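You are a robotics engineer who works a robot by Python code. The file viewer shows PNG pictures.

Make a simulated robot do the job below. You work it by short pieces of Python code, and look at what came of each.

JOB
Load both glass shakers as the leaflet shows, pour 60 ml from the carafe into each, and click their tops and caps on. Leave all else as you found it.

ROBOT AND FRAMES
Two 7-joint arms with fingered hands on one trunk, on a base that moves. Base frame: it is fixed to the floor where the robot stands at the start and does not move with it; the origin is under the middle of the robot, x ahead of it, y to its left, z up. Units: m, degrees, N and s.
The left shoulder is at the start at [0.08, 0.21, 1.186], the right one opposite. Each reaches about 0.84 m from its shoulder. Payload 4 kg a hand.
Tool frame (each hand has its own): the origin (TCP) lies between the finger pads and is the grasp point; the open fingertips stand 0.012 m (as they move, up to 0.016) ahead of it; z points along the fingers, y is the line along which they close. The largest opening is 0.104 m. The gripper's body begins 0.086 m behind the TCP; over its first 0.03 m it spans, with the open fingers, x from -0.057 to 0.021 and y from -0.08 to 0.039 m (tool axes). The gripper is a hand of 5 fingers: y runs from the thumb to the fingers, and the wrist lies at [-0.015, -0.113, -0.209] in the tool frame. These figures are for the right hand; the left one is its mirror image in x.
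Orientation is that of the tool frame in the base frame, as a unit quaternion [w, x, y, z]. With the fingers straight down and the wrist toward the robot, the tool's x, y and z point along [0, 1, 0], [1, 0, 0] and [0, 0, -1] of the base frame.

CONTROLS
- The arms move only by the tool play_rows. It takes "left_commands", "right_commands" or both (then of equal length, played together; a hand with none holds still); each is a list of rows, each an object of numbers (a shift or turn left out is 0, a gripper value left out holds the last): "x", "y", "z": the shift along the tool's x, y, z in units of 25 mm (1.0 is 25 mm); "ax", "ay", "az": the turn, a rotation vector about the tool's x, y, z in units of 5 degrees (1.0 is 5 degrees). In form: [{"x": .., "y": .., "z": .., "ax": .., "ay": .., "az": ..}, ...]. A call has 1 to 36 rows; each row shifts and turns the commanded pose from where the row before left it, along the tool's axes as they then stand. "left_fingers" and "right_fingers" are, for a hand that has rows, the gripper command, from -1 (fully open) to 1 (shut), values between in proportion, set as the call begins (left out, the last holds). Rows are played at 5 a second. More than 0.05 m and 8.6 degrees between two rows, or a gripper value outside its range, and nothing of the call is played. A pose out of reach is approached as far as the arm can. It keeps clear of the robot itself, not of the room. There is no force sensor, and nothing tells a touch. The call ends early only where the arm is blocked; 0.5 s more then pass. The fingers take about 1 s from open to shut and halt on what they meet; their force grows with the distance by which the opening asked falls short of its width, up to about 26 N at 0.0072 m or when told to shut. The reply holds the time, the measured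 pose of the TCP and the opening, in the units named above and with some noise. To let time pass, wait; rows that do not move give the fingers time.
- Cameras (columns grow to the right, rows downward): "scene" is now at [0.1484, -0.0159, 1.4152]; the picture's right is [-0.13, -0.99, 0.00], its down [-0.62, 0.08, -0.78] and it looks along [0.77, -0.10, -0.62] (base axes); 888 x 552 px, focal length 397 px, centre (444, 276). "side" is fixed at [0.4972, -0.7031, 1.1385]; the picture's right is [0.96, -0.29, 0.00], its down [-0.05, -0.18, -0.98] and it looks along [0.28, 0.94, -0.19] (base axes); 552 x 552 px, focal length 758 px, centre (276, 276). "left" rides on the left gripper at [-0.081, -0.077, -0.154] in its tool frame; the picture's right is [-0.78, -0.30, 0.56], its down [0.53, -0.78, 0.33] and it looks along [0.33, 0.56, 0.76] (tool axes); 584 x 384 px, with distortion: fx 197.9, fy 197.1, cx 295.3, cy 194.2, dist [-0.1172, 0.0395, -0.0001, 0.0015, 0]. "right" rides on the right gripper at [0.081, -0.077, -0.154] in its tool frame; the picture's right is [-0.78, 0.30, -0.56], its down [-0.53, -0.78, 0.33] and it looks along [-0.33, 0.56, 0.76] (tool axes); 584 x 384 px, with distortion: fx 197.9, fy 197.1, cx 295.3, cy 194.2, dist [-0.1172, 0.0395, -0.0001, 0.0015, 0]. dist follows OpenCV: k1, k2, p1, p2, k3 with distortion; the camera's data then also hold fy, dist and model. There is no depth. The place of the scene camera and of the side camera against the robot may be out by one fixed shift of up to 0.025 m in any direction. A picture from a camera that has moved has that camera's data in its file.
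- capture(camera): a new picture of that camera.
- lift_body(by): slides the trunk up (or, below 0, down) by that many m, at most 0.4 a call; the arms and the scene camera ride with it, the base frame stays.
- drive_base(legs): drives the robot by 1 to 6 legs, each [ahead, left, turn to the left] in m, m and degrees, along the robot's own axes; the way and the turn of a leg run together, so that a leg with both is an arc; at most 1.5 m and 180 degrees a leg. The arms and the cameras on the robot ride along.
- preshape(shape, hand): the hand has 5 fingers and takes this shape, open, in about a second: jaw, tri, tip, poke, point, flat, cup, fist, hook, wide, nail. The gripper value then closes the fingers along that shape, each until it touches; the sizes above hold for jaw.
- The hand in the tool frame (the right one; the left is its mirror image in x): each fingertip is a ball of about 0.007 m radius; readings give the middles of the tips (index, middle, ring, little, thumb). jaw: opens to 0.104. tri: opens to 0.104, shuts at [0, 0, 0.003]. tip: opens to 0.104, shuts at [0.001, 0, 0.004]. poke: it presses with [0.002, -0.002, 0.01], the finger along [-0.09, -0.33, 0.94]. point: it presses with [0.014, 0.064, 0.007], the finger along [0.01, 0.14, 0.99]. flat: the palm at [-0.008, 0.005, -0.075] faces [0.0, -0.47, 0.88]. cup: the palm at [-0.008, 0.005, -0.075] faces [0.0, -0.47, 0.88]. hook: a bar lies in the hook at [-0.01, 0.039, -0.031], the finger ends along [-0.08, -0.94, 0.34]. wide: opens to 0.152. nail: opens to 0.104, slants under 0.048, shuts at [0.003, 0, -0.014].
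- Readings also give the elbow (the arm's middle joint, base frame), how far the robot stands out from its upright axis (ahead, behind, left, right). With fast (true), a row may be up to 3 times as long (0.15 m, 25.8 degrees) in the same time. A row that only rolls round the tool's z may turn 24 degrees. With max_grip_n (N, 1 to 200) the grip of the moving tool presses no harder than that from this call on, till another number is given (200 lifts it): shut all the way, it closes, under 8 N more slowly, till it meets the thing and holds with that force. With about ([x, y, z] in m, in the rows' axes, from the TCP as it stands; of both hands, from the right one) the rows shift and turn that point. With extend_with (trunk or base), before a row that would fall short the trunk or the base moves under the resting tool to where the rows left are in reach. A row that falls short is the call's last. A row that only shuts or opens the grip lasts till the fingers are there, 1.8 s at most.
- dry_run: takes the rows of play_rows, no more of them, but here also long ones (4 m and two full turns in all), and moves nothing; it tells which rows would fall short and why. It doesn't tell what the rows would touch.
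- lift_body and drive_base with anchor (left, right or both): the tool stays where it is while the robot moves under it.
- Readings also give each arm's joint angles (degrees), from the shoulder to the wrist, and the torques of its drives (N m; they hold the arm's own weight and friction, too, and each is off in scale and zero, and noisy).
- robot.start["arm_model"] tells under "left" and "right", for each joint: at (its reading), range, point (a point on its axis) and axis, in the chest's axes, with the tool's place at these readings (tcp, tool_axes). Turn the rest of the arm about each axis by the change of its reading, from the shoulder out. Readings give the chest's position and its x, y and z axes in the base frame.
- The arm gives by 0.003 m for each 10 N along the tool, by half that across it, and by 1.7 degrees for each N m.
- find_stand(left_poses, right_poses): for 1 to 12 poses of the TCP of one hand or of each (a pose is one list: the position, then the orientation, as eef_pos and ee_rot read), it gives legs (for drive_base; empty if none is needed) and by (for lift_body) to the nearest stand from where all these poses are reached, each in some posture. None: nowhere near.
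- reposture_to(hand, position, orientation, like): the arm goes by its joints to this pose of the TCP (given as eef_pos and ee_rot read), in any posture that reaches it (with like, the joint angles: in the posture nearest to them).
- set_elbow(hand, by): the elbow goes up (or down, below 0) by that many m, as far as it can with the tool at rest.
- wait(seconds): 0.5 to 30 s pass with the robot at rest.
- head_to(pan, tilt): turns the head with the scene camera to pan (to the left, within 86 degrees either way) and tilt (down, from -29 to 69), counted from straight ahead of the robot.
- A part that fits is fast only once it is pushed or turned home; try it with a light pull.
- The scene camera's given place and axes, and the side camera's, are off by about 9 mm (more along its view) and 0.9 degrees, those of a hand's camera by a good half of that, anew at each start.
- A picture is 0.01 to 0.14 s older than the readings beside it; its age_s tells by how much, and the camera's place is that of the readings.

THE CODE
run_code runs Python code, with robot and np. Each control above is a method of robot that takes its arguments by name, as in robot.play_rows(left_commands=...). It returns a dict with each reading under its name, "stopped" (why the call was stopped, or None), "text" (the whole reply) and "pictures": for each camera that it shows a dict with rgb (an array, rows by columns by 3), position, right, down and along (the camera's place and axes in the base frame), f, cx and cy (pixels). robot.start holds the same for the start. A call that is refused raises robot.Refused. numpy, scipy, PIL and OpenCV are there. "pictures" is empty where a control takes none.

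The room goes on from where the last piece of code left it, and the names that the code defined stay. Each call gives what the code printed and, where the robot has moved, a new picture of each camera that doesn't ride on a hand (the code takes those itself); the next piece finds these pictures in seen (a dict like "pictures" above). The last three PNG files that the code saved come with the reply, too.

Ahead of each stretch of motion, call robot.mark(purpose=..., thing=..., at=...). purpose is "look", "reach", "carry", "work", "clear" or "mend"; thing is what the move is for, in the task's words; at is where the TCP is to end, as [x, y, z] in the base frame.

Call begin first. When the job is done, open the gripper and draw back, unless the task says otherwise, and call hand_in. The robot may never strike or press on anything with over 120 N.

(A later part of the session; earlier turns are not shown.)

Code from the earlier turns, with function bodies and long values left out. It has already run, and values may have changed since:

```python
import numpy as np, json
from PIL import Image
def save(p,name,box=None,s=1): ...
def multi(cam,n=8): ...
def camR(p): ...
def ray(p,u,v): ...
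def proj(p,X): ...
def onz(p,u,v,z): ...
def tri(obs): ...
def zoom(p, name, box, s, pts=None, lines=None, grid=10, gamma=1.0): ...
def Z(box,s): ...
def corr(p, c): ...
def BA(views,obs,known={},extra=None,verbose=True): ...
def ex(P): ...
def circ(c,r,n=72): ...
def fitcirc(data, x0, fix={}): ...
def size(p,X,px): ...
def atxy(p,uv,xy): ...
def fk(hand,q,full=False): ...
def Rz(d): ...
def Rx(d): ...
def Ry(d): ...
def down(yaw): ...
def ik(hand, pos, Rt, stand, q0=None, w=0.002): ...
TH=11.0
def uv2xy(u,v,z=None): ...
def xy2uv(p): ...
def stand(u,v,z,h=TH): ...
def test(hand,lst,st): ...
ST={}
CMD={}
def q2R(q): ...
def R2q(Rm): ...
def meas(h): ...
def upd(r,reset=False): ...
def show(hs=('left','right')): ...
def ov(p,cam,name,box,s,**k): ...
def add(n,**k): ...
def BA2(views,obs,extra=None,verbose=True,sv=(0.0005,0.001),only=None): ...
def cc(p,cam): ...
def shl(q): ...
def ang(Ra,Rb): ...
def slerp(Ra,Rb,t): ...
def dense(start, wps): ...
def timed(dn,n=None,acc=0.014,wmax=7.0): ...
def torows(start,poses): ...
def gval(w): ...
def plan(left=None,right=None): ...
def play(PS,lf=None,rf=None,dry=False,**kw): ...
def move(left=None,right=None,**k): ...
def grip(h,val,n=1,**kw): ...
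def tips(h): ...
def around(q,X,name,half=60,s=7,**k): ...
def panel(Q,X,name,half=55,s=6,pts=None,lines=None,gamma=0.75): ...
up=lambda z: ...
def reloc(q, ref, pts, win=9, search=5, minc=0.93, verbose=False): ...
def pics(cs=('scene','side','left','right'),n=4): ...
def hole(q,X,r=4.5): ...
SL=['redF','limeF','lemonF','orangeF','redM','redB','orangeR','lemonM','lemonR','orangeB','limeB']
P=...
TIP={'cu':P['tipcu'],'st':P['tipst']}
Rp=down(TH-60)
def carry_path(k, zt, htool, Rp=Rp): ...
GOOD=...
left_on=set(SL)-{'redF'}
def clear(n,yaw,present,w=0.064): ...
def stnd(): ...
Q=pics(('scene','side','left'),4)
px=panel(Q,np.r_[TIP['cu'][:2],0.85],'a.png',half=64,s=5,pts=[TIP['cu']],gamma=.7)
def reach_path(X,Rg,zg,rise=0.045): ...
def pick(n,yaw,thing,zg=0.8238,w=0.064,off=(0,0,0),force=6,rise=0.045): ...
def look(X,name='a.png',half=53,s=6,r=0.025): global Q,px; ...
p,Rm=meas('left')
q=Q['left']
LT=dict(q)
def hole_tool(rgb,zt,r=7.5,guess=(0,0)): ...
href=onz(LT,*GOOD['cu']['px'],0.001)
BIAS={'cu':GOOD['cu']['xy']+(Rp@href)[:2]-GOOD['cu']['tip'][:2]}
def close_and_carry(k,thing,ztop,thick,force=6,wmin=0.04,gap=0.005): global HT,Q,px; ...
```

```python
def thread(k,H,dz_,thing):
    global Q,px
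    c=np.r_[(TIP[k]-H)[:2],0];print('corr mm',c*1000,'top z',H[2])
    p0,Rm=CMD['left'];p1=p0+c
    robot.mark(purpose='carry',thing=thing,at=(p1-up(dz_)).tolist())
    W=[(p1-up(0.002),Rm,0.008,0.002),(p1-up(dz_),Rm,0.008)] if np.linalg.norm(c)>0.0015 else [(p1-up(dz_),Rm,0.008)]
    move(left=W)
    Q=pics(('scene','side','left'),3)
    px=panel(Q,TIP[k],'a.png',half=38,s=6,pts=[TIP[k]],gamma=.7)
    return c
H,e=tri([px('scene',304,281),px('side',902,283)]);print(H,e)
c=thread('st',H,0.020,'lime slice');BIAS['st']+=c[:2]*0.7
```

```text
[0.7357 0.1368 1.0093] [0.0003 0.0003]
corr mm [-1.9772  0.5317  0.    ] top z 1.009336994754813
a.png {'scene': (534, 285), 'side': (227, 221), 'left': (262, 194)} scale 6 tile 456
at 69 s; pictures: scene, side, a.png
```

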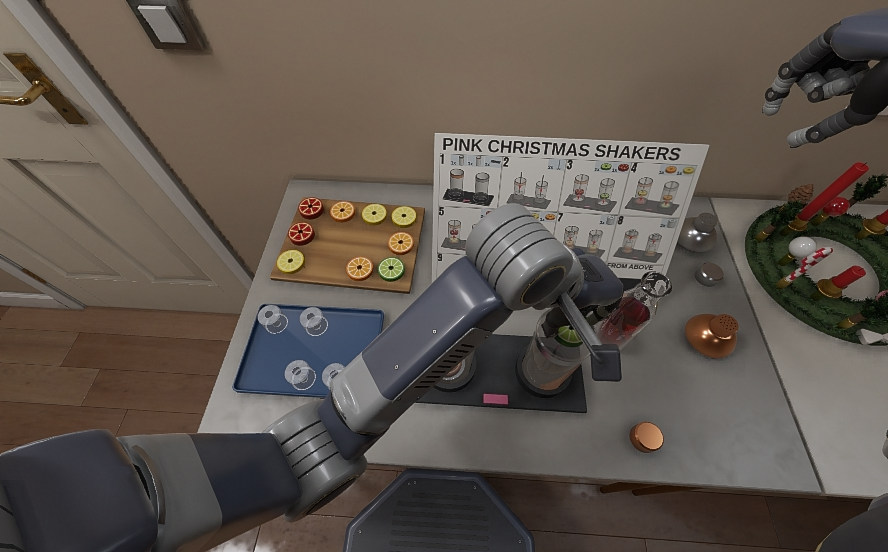

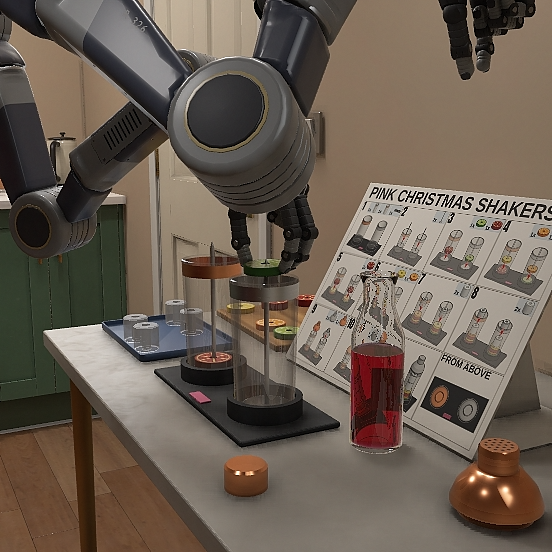

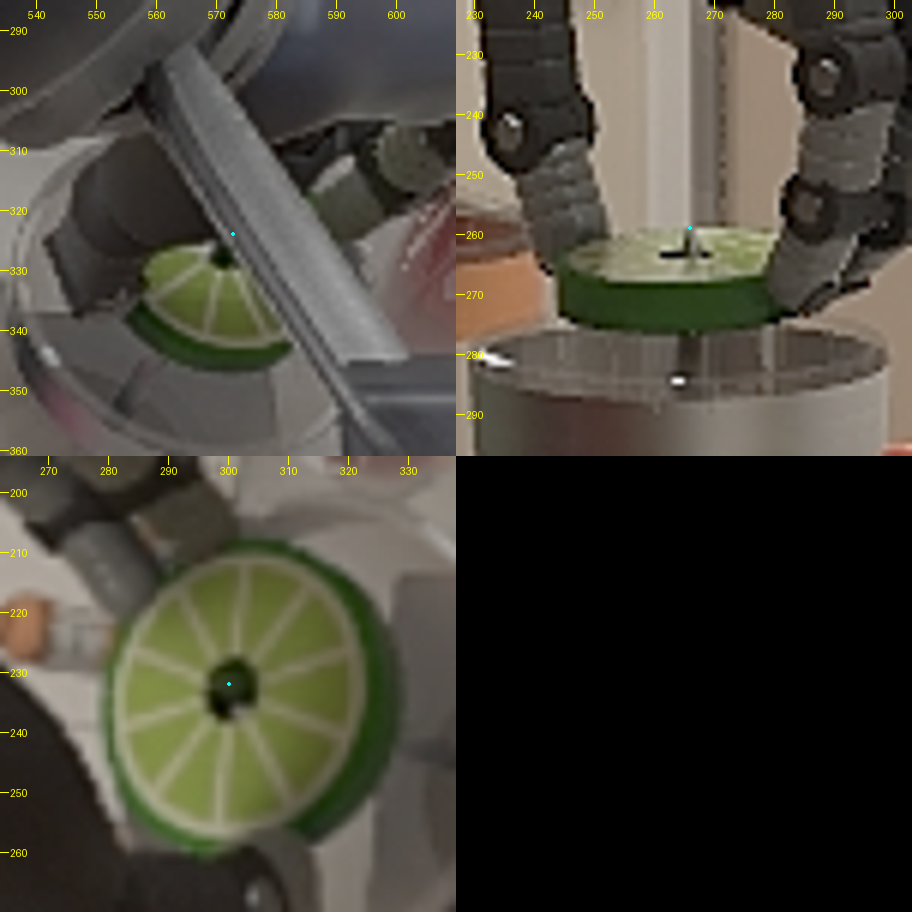

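```python
def release(thing,w=0.064):
    robot.mark(purpose='clear',thing=thing,at=(CMD['left'][0]+up(0.045)).tolist())
    grip('left',gval(w))
def tipcheck(name='b.png'):
    Qt=pics(('scene','side'),3);ims=[]
    for k in('cu','st'):
        for c in Qt:ims.append(around(Qt[c],TIP[k]-up(0.005),None,16,8,pts=proj(Qt[c],TIP[k]),gamma=.7,grid=0)[0])
    out=Image.new('RGB',(256*4,256+420))
    for i,im in enumerate(ims):out.paste(im,(256*i,0))
    out.paste(zoom(Qt['side'],None,(170,290,320,430),3,gamma=.7,grid=0),(0,256));out.paste(zoom(Qt['scene'],None,(410,290,600,430),3,gamma=.7,grid=0),(452,256));out.save(name)
release('lime slice')
pick('lemonF',-60,'lemon slice');look(P['lemonF'],half=45,s=5);tipcheck()
```

```text
left pos [0.8278 0.6531 0.8244] uv [0.9372 0.4831] err mm [-0.3  0.8  0.6] deg [ 0.08 -0.21 -0.04] w 0.0643 
   q [20.3, 39.8, 15.9, 44.0, 27.1, -85.1, -95.9] elbow [0.64 0.43] 1.0502
t 75.5 base [0.3565, 0.2347, 11.4] chest [0.3573, 0.2322, 1.2954]
a.png {'scene': (245, 215), 'side': (195, 260), 'left': (254, 185)} scale 5 tile 450
at 76 s; pictures: scene, side, a.png, b.png
```

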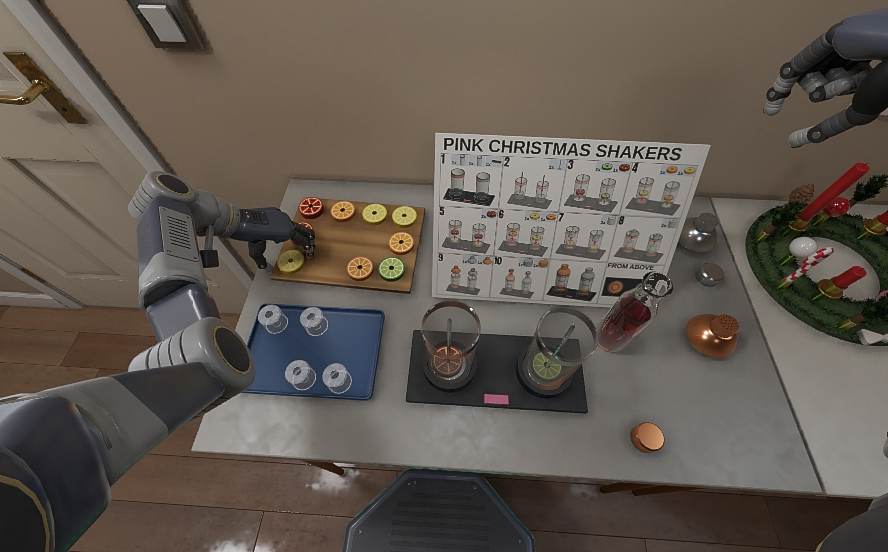

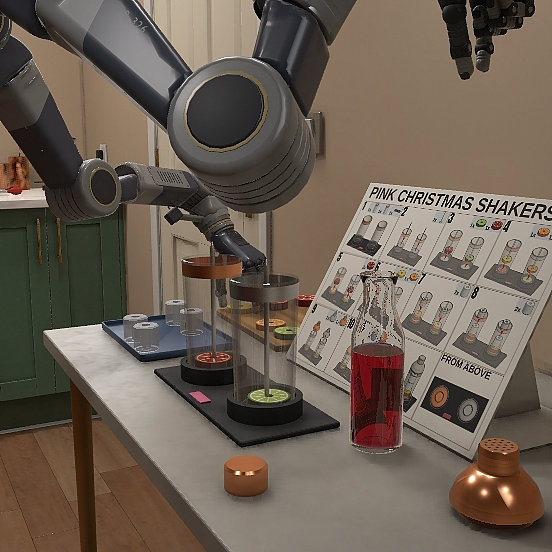

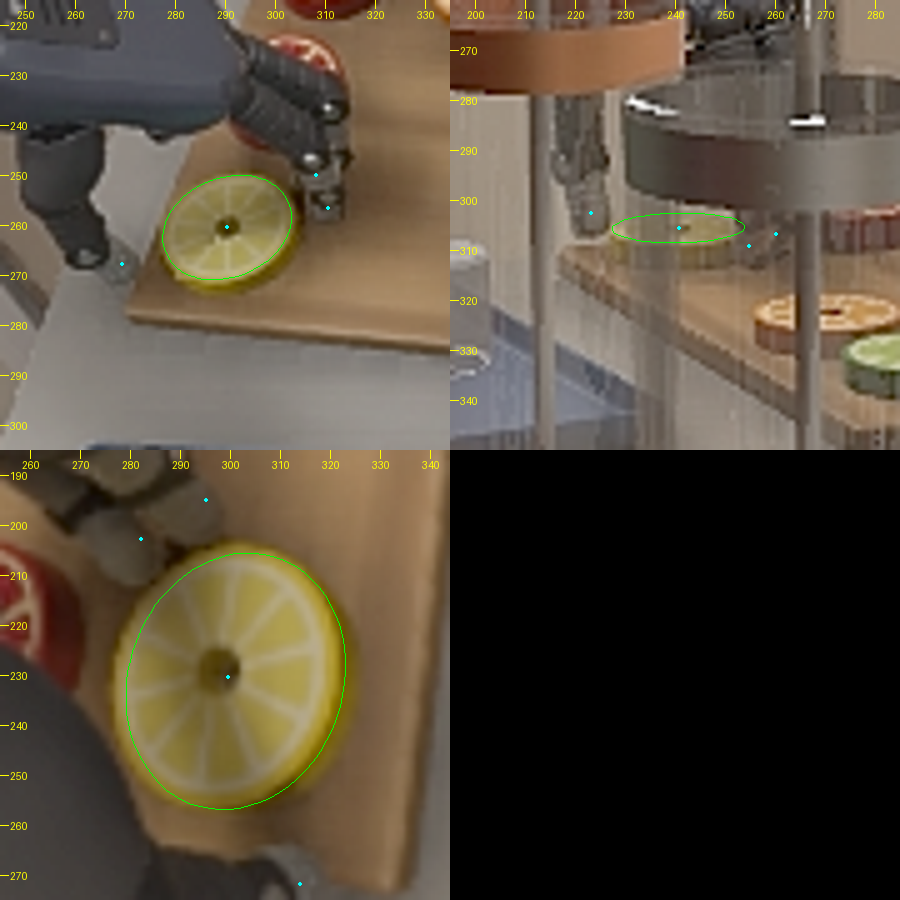

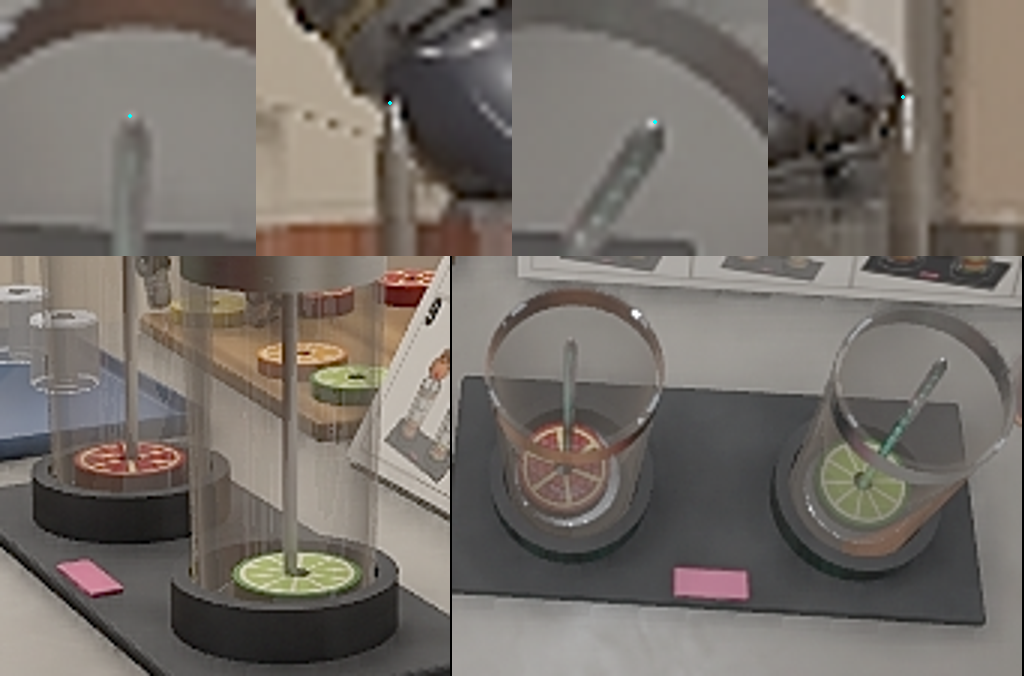

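```python
close_and_carry('cu','lemon slice',0.82,0.010)
```

```text
width 0.0446
hole in tool [ 0.0004 -0.0013  0.0038] (np.float64(298.2368341082444), np.float64(232.62912146351837))
left pos [0.7065 0.2953 1.0141] uv [0.7499 0.1551] err mm [ 0.4 -1.   0.8] deg [ 0.19 -0.17 -0.04] w 0.0426 
   q [-25.6, 14.6, 0.4, 119.8, 20.5, -101.8, -25.2] elbow [0.52  0.344] 0.9994
t 80.4 base [0.3565, 0.2347, 11.4] chest [0.3574, 0.2296, 1.2951]
a.png {'scene': (406, 271), 'side': (169, 191), 'left': (260, 192)} scale 7 tile 588
hole now (array([ 0.0003, -0.0003,  0.0038]), (np.float64(297.9874051593323), np.float64(231.58431967627718)))
at 80 s; pictures: scene, side, a.png
```

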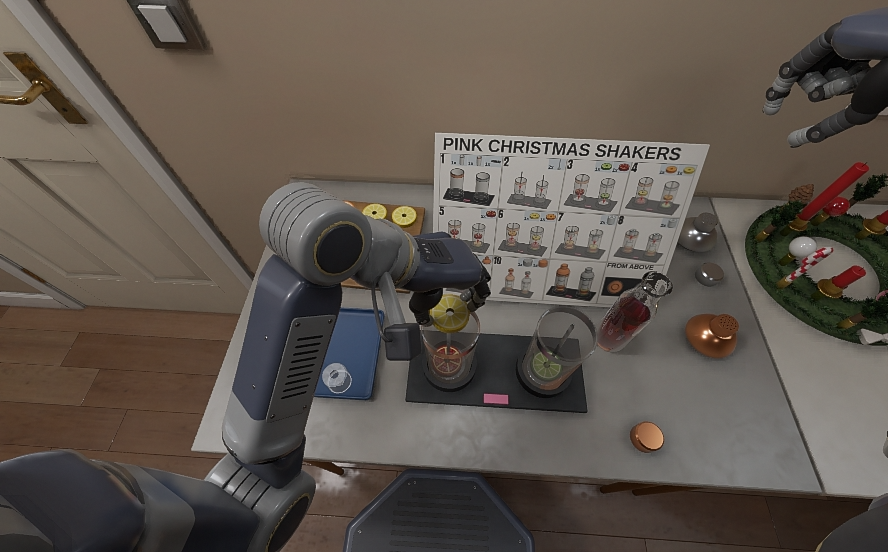

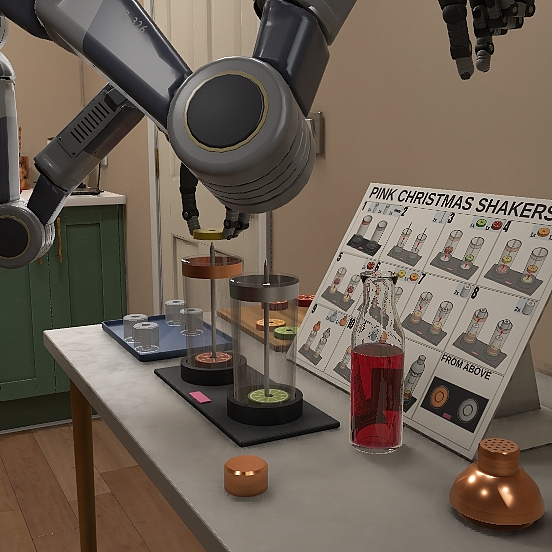

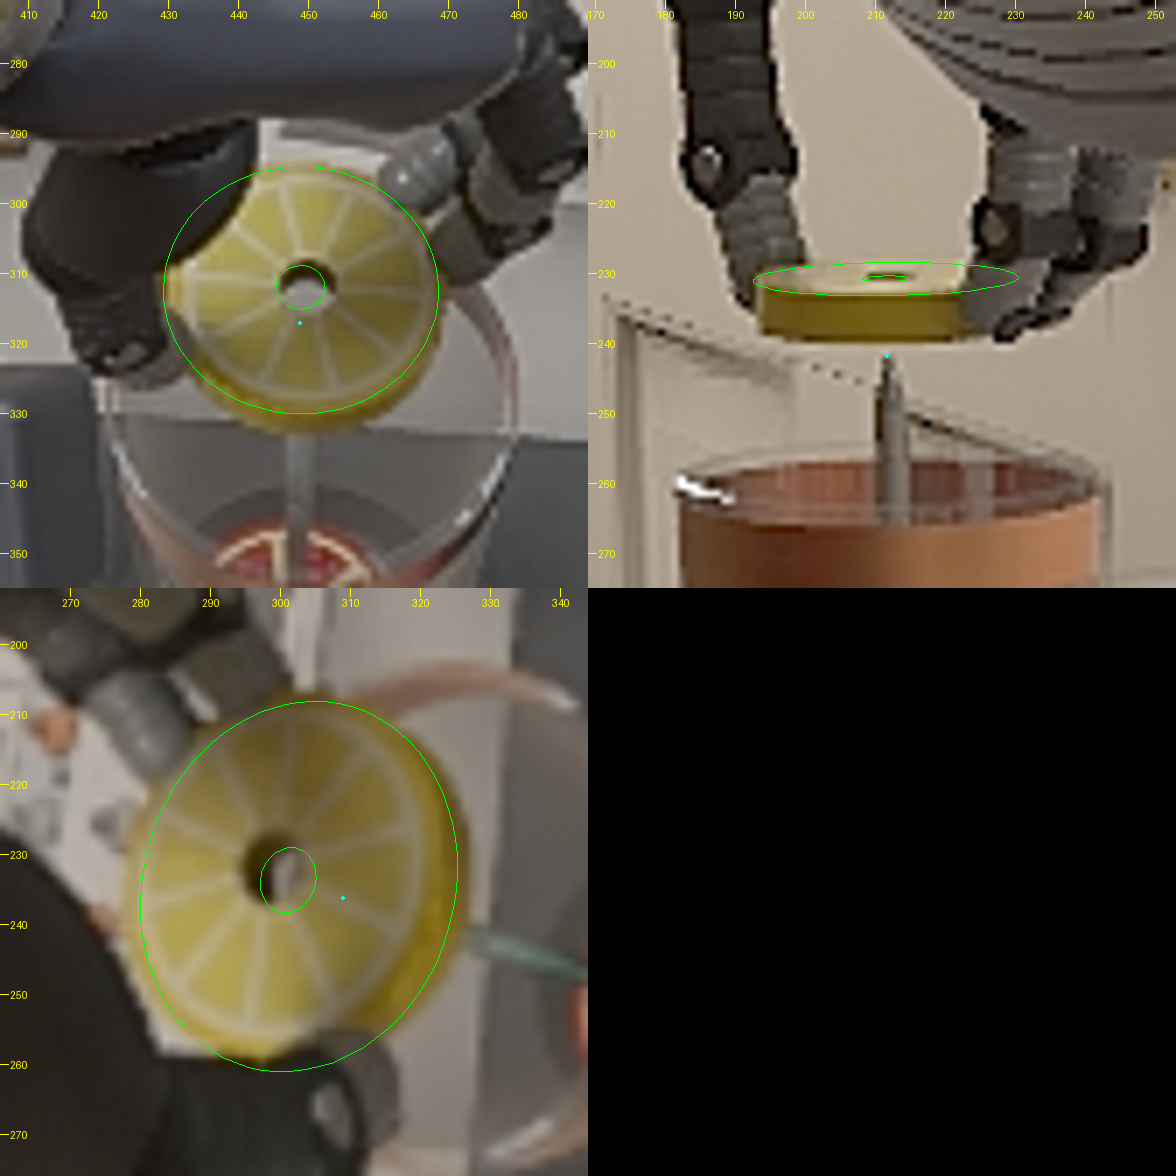

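```python
def straight(k,dz_,thing):
    p0,Rm=CMD['left'];robot.mark(purpose='carry',thing=thing,at=(p0-up(dz_)).tolist())
    move(left=[(p0-up(dz_),Rm,0.01)])
straight('cu',0.020,'lemon slice');release('lemon slice')
pick('orangeF',-20,'orange slice');look(P['orangeF'],half=45,s=5);tipcheck()
```

```text
left pos [0.8477 0.5145 0.8237] uv [0.9303 0.3433] err mm [ 0.8  0.8 -0.1] deg [ 0.06 -0.25 -0.08] w 0.065 
   q [-6.6, 15.2, 13.6, 77.7, 15.2, -59.6, -32.0] elbow [0.527 0.361] 1.0011
t 86.5 base [0.3565, 0.2347, 11.4] chest [0.3575, 0.2299, 1.2951]
a.png {'scene': (314, 222), 'side': (225, 277), 'left': (254, 185)} scale 5 tile 450
at 86 s; pictures: scene, side, a.png, b.png
```

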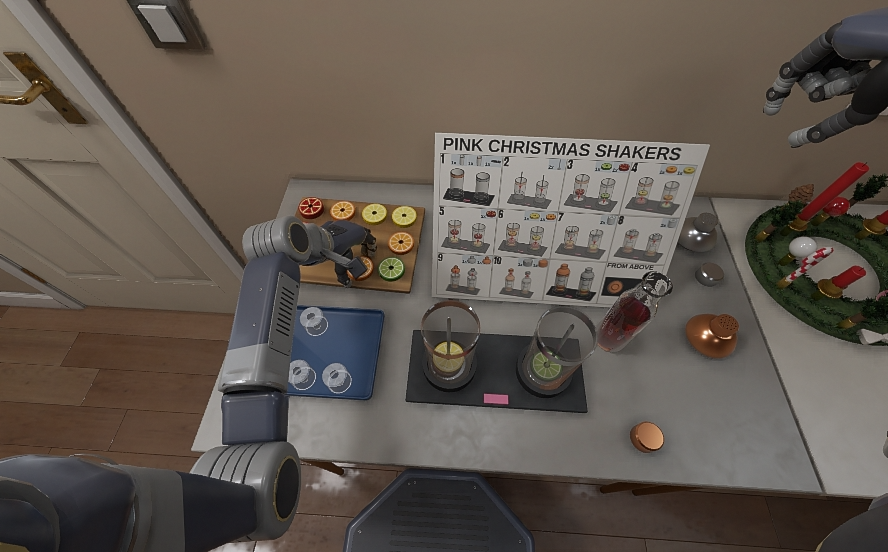

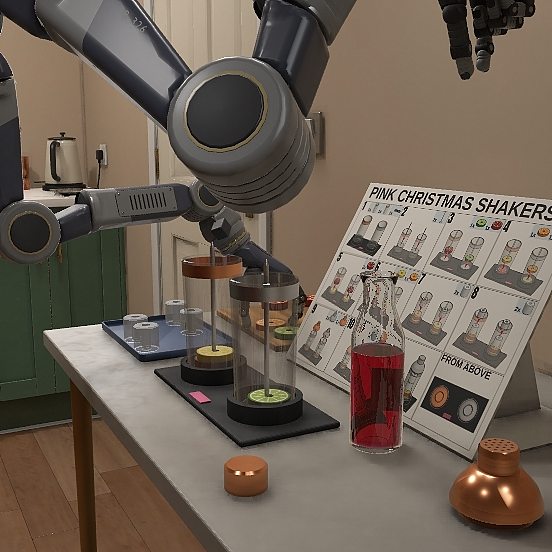

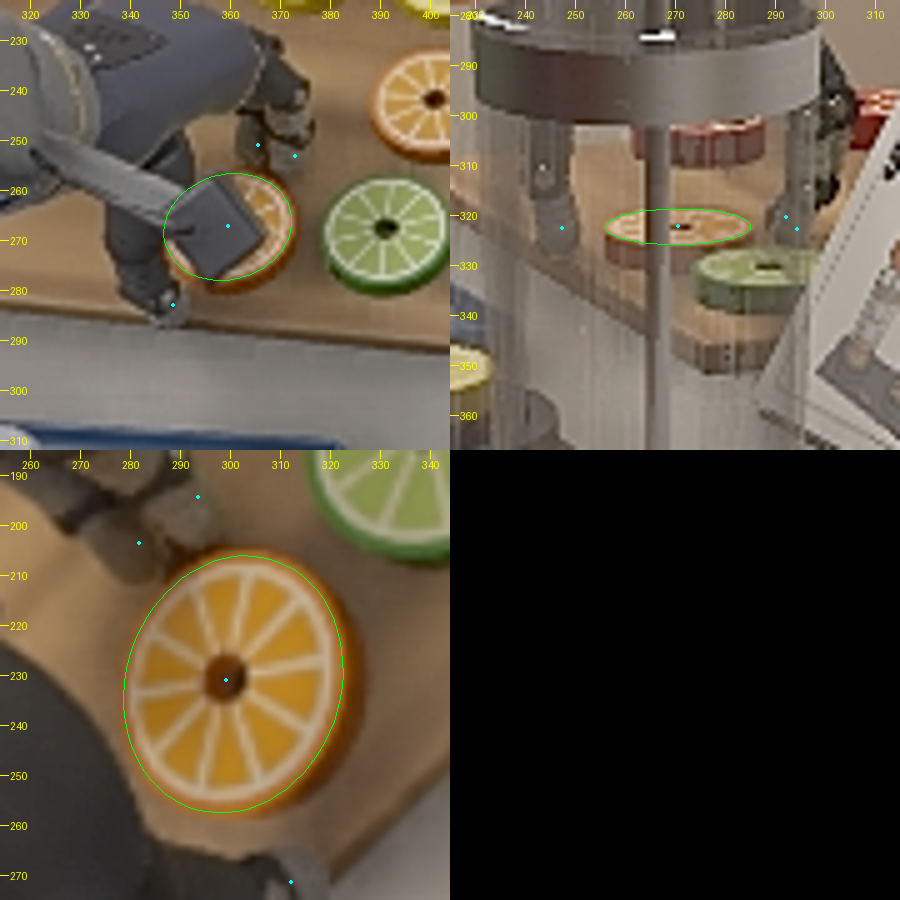

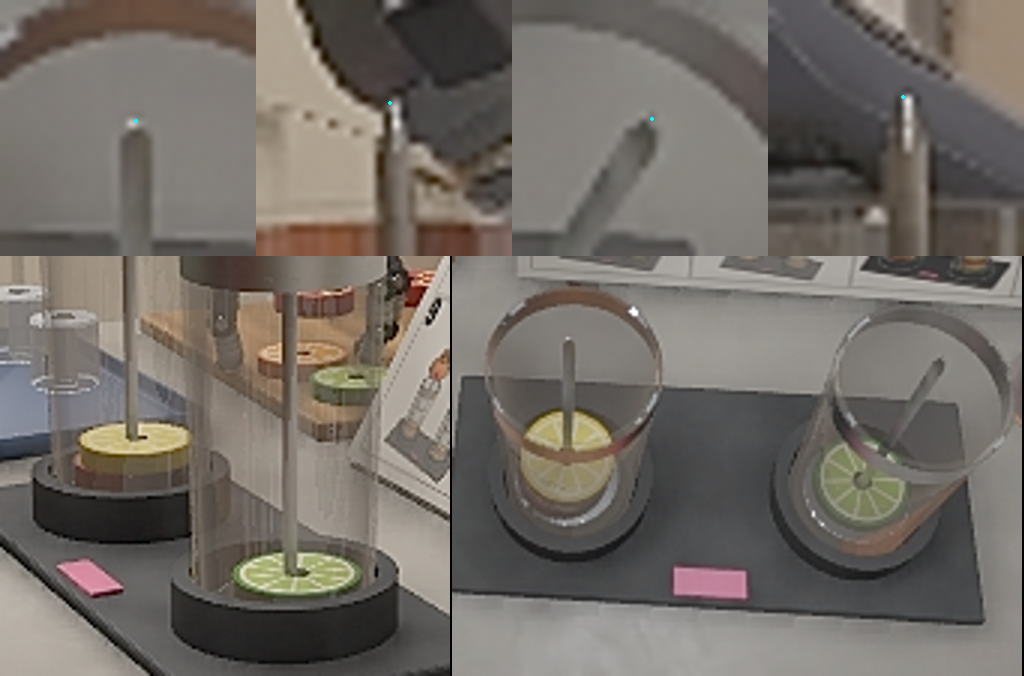

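```python
close_and_carry('st','orange slice',0.82,0.010)
```

```text
width 0.0459
hole in tool [-0.0024 -0.0037  0.0038] (np.float64(301.3746580898981), np.float64(233.35487217408158))
left pos [0.7411 0.1352 1.0142] uv [ 0.7533 -0.0087] err mm [ 1.7 -0.4  0.8] deg [ 0.    0.   -0.04] w 0.0432 
   q [-42.2, 30.4, -9.3, 97.4, 9.8, -90.2, -5.3] elbow [0.572 0.285] 1.0268
t 91.4 base [0.3565, 0.2347, 11.4] chest [0.3569, 0.2311, 1.294]
a.png {'scene': (533, 277), 'side': (223, 206), 'left': (265, 191)} scale 7 tile 588
hole now (array([-0.0016, -0.0021,  0.0038]), (np.float64(300.2001545595054), np.float64(232.33075734157651)))
at 91 s; pictures: scene, side, a.png
```

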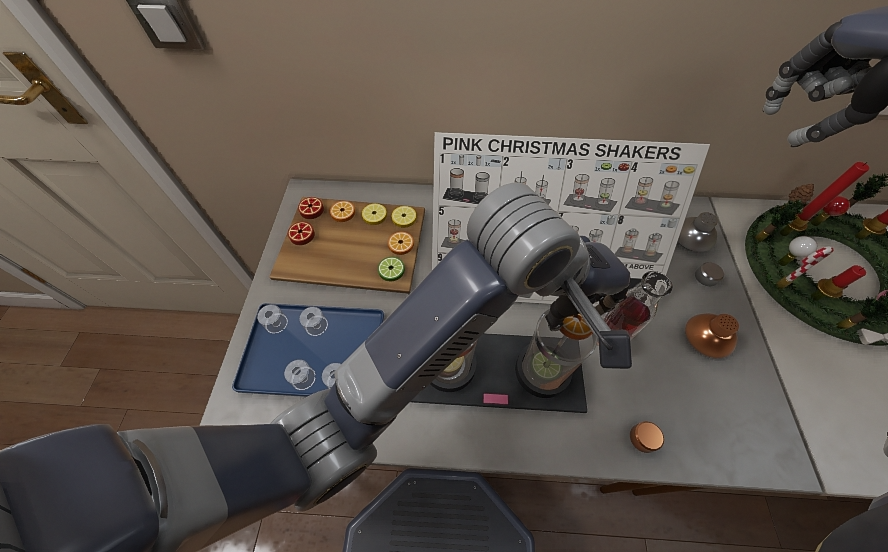

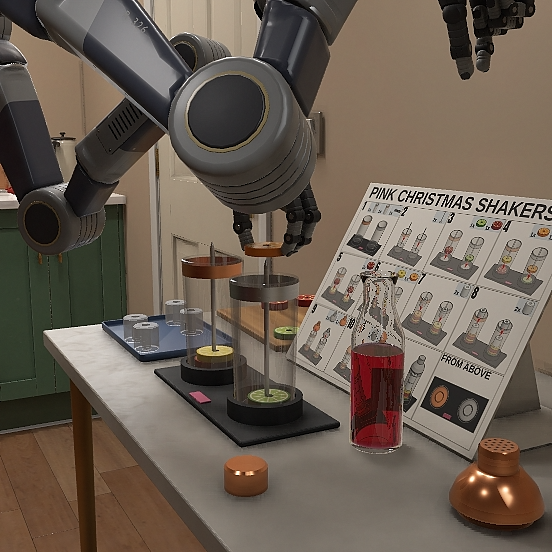

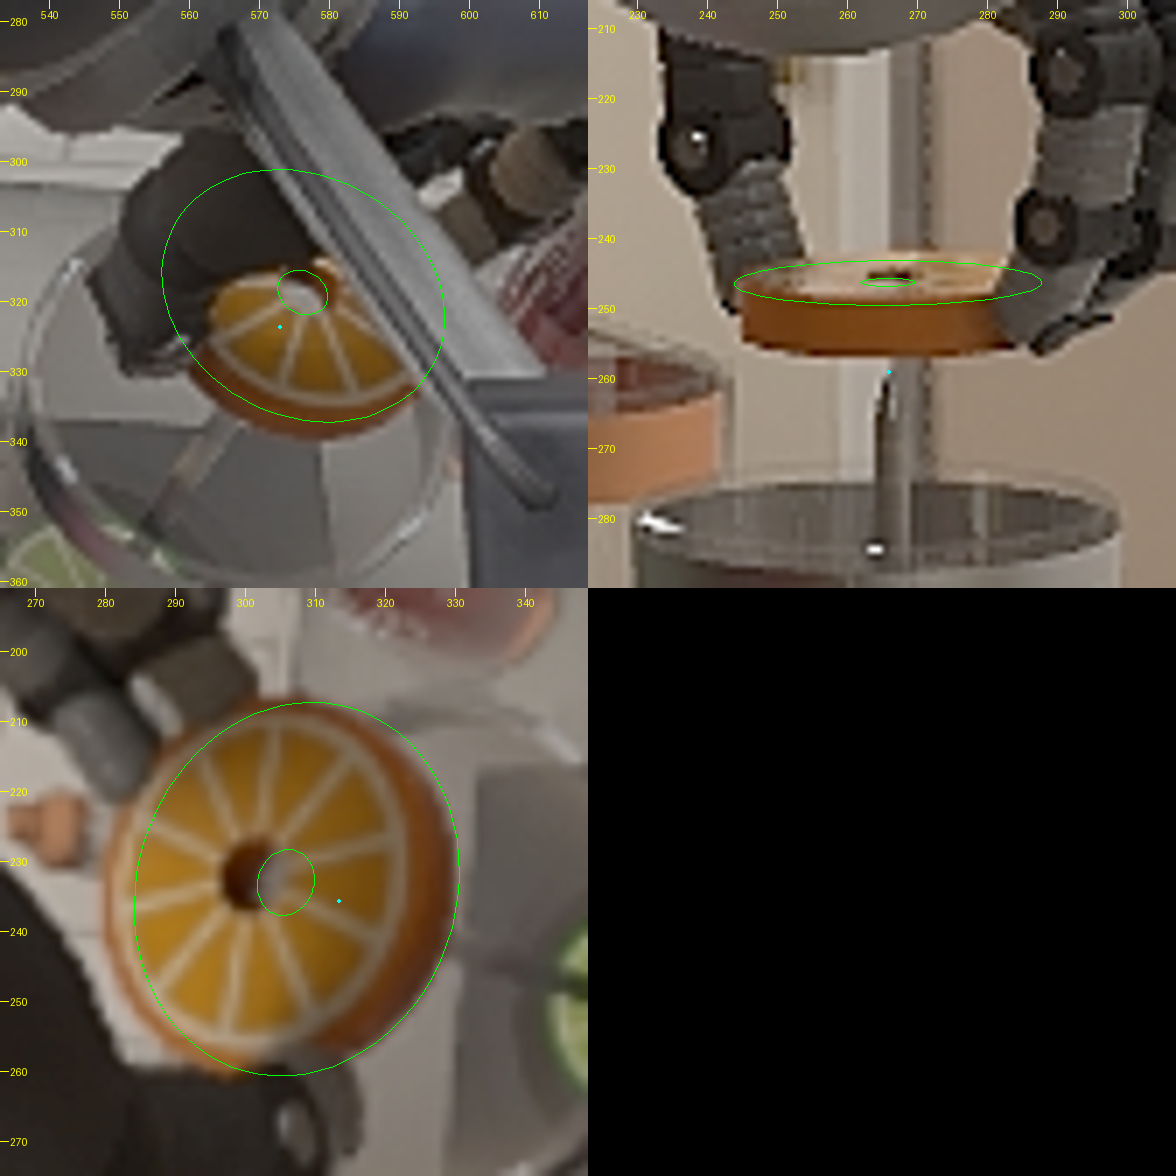

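```python
straight('st',0.0205,'orange slice');release('orange slice')
pick('redM',-55,'red slice',zg=0.8245);look(P['redM'],half=45,s=5);tipcheck()
```

```text
left pos [0.8992 0.6622 0.8244] uv [1.009  0.4785] err mm [ 2.1  0.7 -0.1] deg [0.   0.   0.05] w 0.0646 
   q [20.9, 55.2, 13.7, 17.5, 27.4, -70.2, -93.7] elbow [0.69  0.451] 1.1061
t 98.5 base [0.3565, 0.2347, 11.4] chest [0.3583, 0.2318, 1.2942]
a.png {'scene': (255, 186), 'side': (229, 255), 'left': (252, 184)} scale 5 tile 450
at 99 s; pictures: scene, side, a.png, b.png
```

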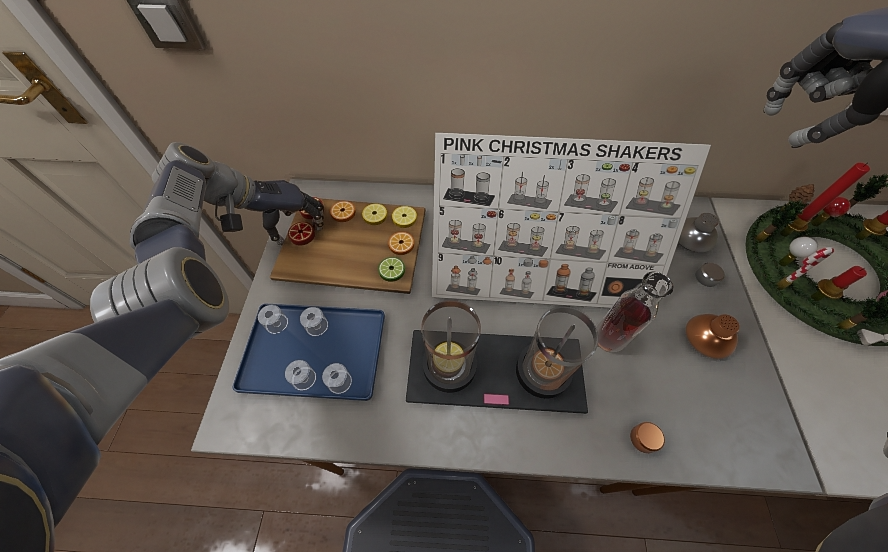

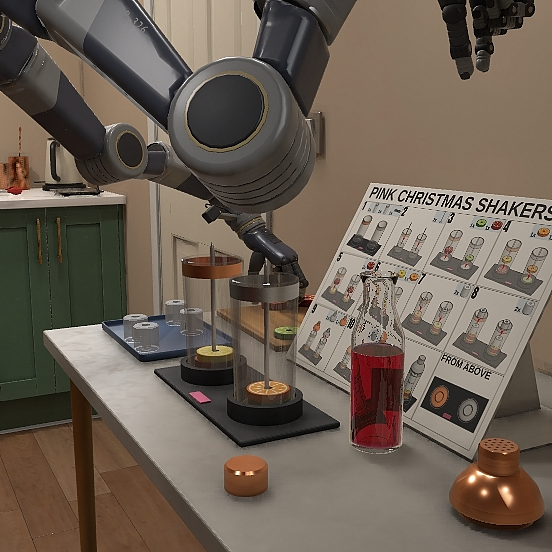

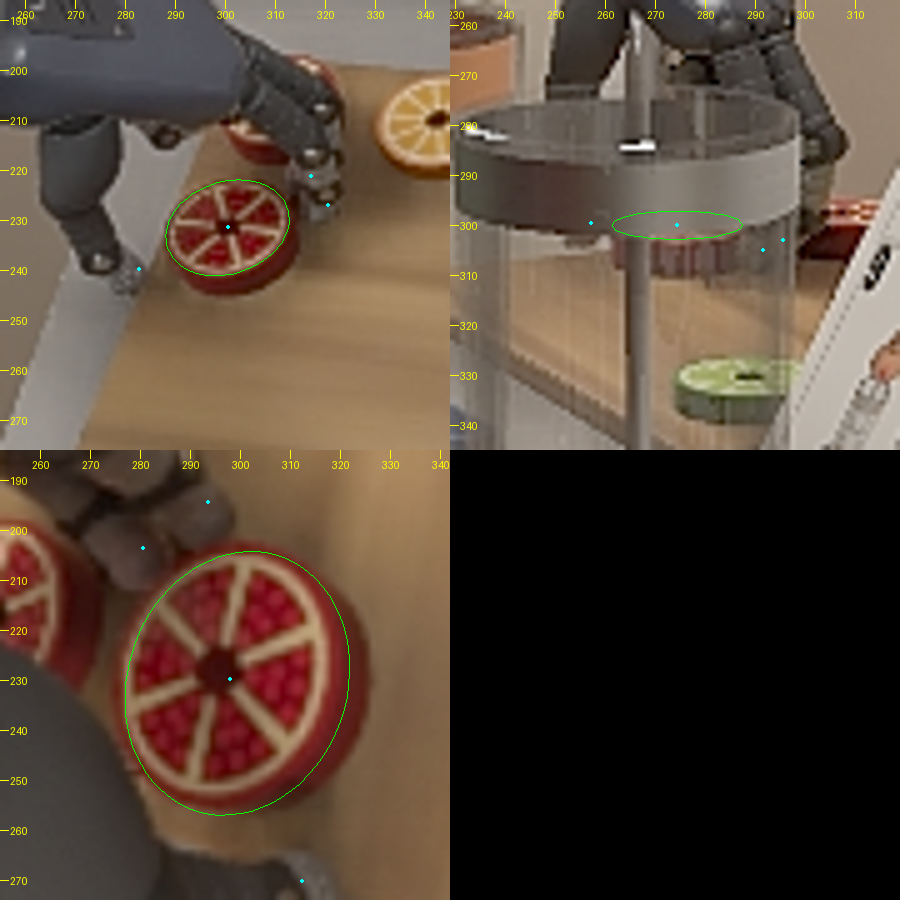

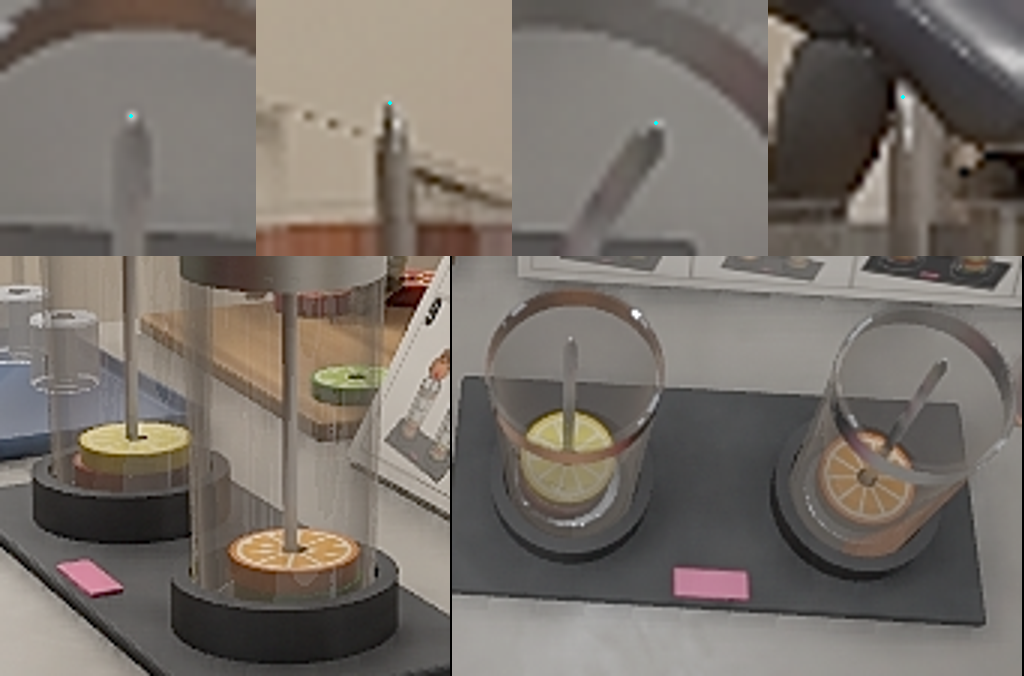

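```python
close_and_carry('cu','red slice',0.8238,0.014)
```

```text
width 0.0452
hole in tool [ 0.0009 -0.0014  0.0007] (np.float64(296.09929026440557), np.float64(232.29324587684343))
left pos [0.7068 0.2966 1.0158] uv [0.7504 0.1563] err mm [1.  0.6 1.6] deg [ 0.12 -0.32 -0.04] w 0.0433 
   q [-25.2, 14.7, 0.1, 120.0, 20.6, -101.9, -25.1] elbow [0.522 0.346] 1.0018
t 103.4 base [0.3565, 0.2347, 11.4] chest [0.3568, 0.231, 1.2952]
a.png {'scene': (406, 270), 'side': (169, 191), 'left': (261, 192)} scale 7 tile 588
hole now (array([ 0.0006, -0.0015,  0.0007]), (np.float64(296.42450110411386), np.float64(232.2707021346201)))
at 103 s; pictures: scene, side, a.png
```

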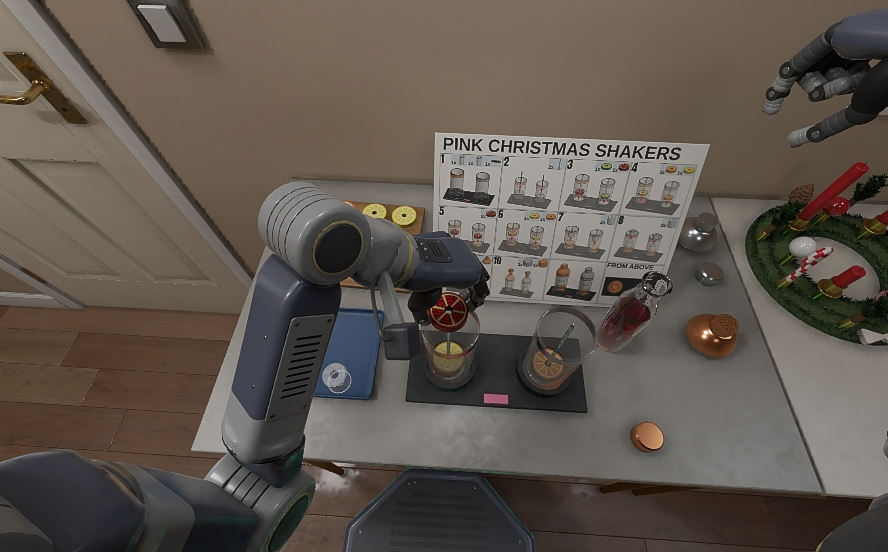

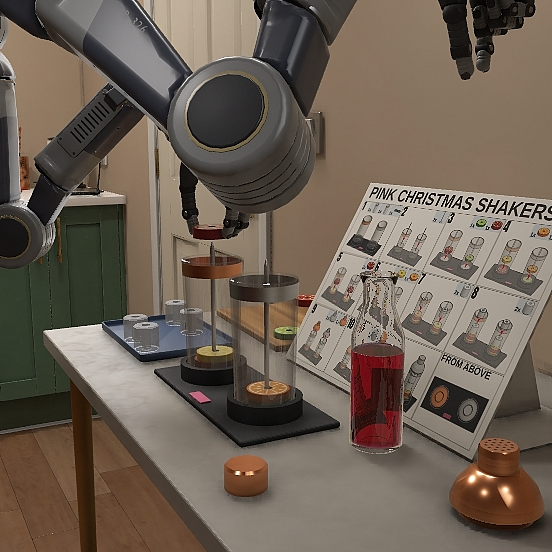

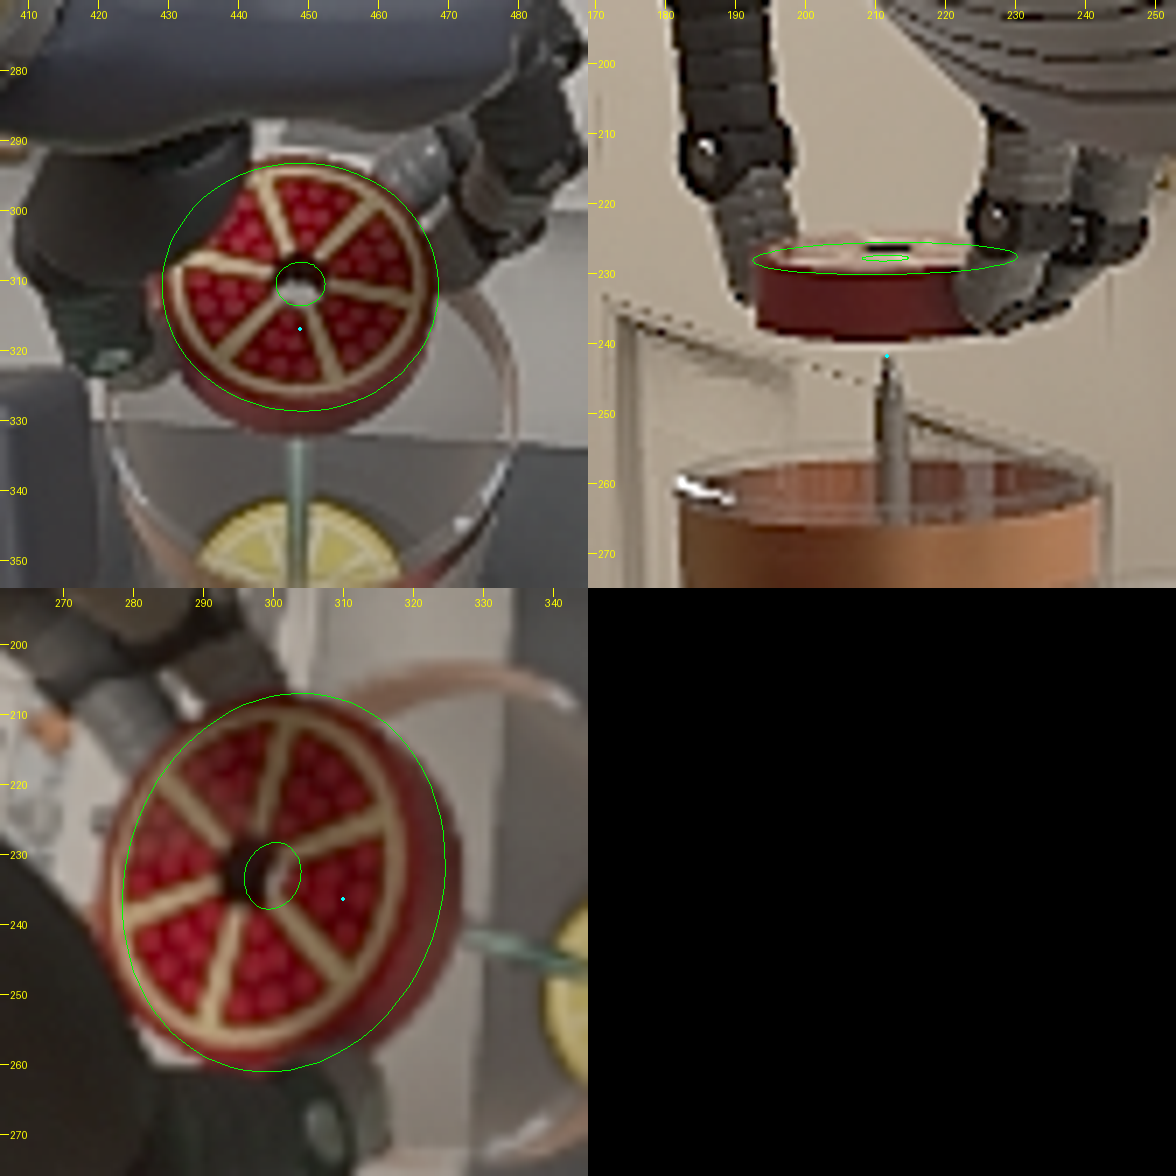

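```python
straight('cu',0.022,'red slice');release('red slice')
pick('redB',-15,'red slice',zg=0.8245);look(P['redB'],half=45,s=5);tipcheck()
```

```text
left pos [0.9696 0.6745 0.8258] uv [1.0805 0.4771] err mm [2.  2.4 1.3] deg [-0.01 -0.16 -0.13] w 0.0656 
   q [12.9, 54.1, 18.1, 20.2, 13.9, -45.3, -50.5] elbow [0.7   0.419] 1.103
t 110.4 base [0.3565, 0.2347, 11.4] chest [0.3587, 0.2307, 1.2953]
a.png {'scene': (265, 160), 'side': (262, 252), 'left': (255, 185)} scale 5 tile 450
at 110 s; pictures: scene, side, a.png, b.png
```

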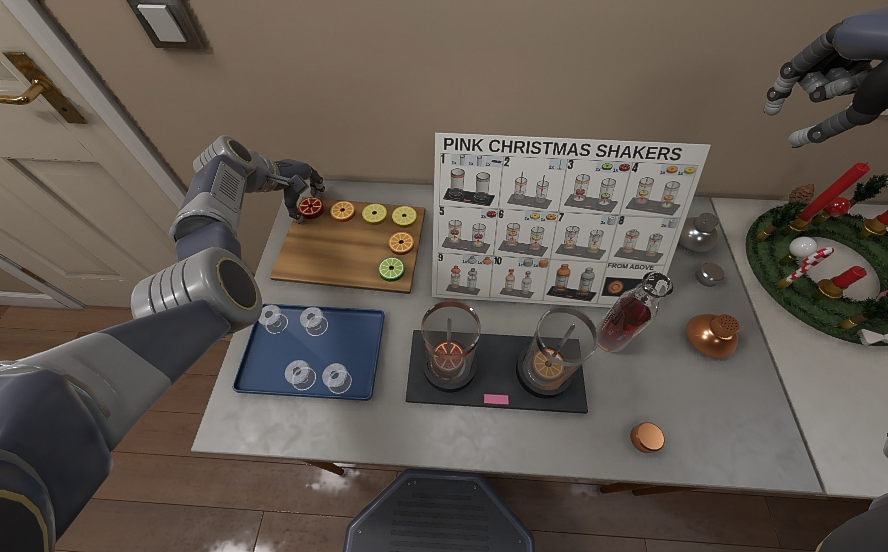

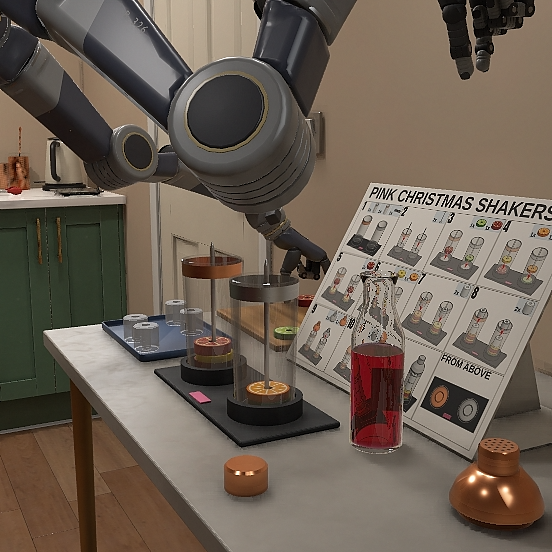

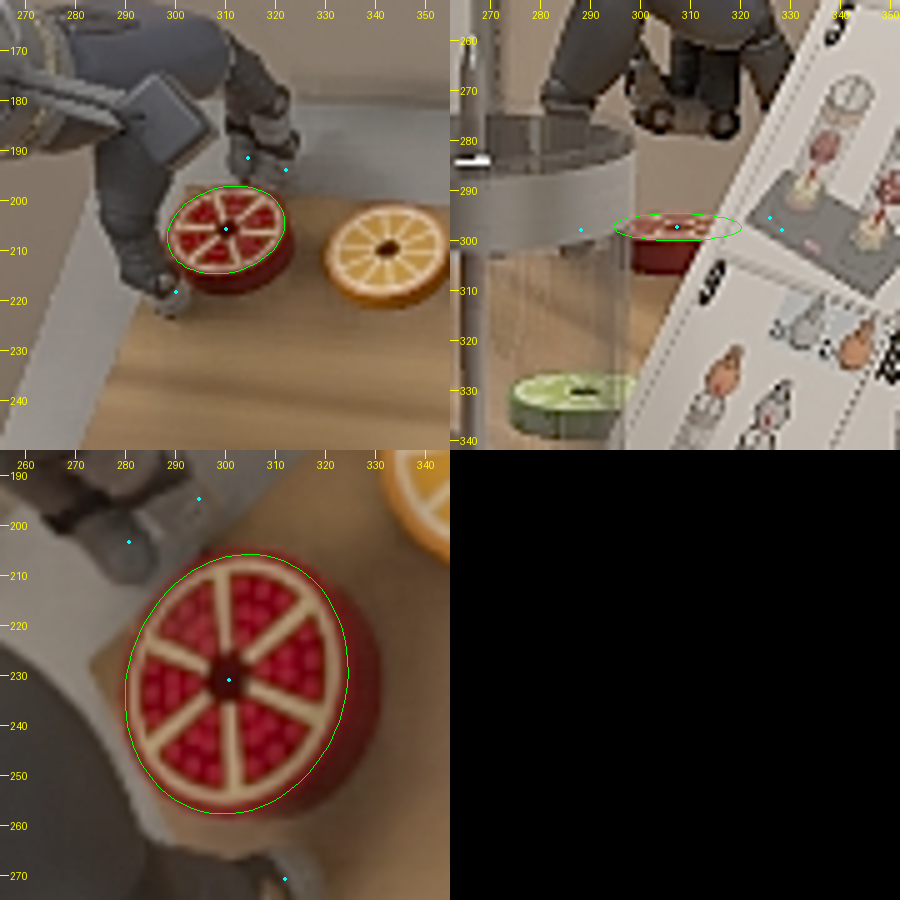

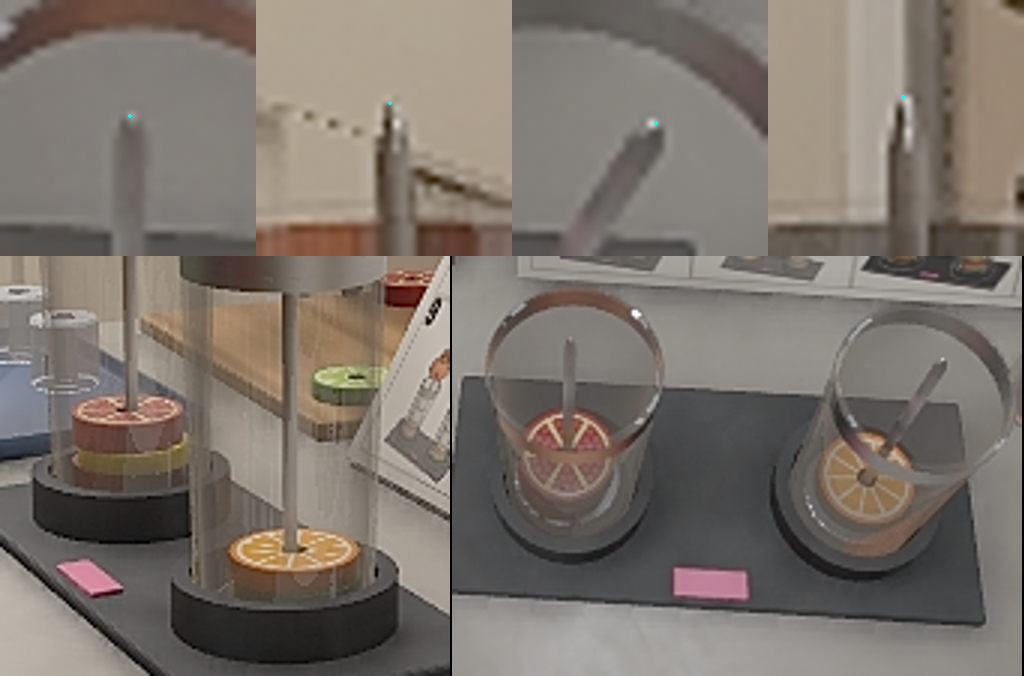

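```python
close_and_carry('st','red slice',0.8238,0.014)
```

```text
width 0.0441
hole in tool [-0.0049 -0.0029  0.0007] (np.float64(301.4518902785674), np.float64(230.8386867538374))
left pos [0.741  0.1372 1.0165] uv [ 0.7536 -0.0067] err mm [ 0.2 -0.6  2.2] deg [-0.04  0.11  0.11] w 0.0432 
   q [-43.4, 30.5, -7.3, 97.6, 9.4, -90.9, -6.1] elbow [0.571 0.279] 1.0261
t 116.2 base [0.3565, 0.2347, 11.4] chest [0.3575, 0.2299, 1.2957]
a.png {'scene': (533, 277), 'side': (223, 206), 'left': (267, 192)} scale 7 tile 588
hole now (array([-0.0053, -0.0018,  0.0007]), (np.float64(301.40426205773235), np.float64(229.5887702470365)))
at 116 s; pictures: scene, side, a.png
```

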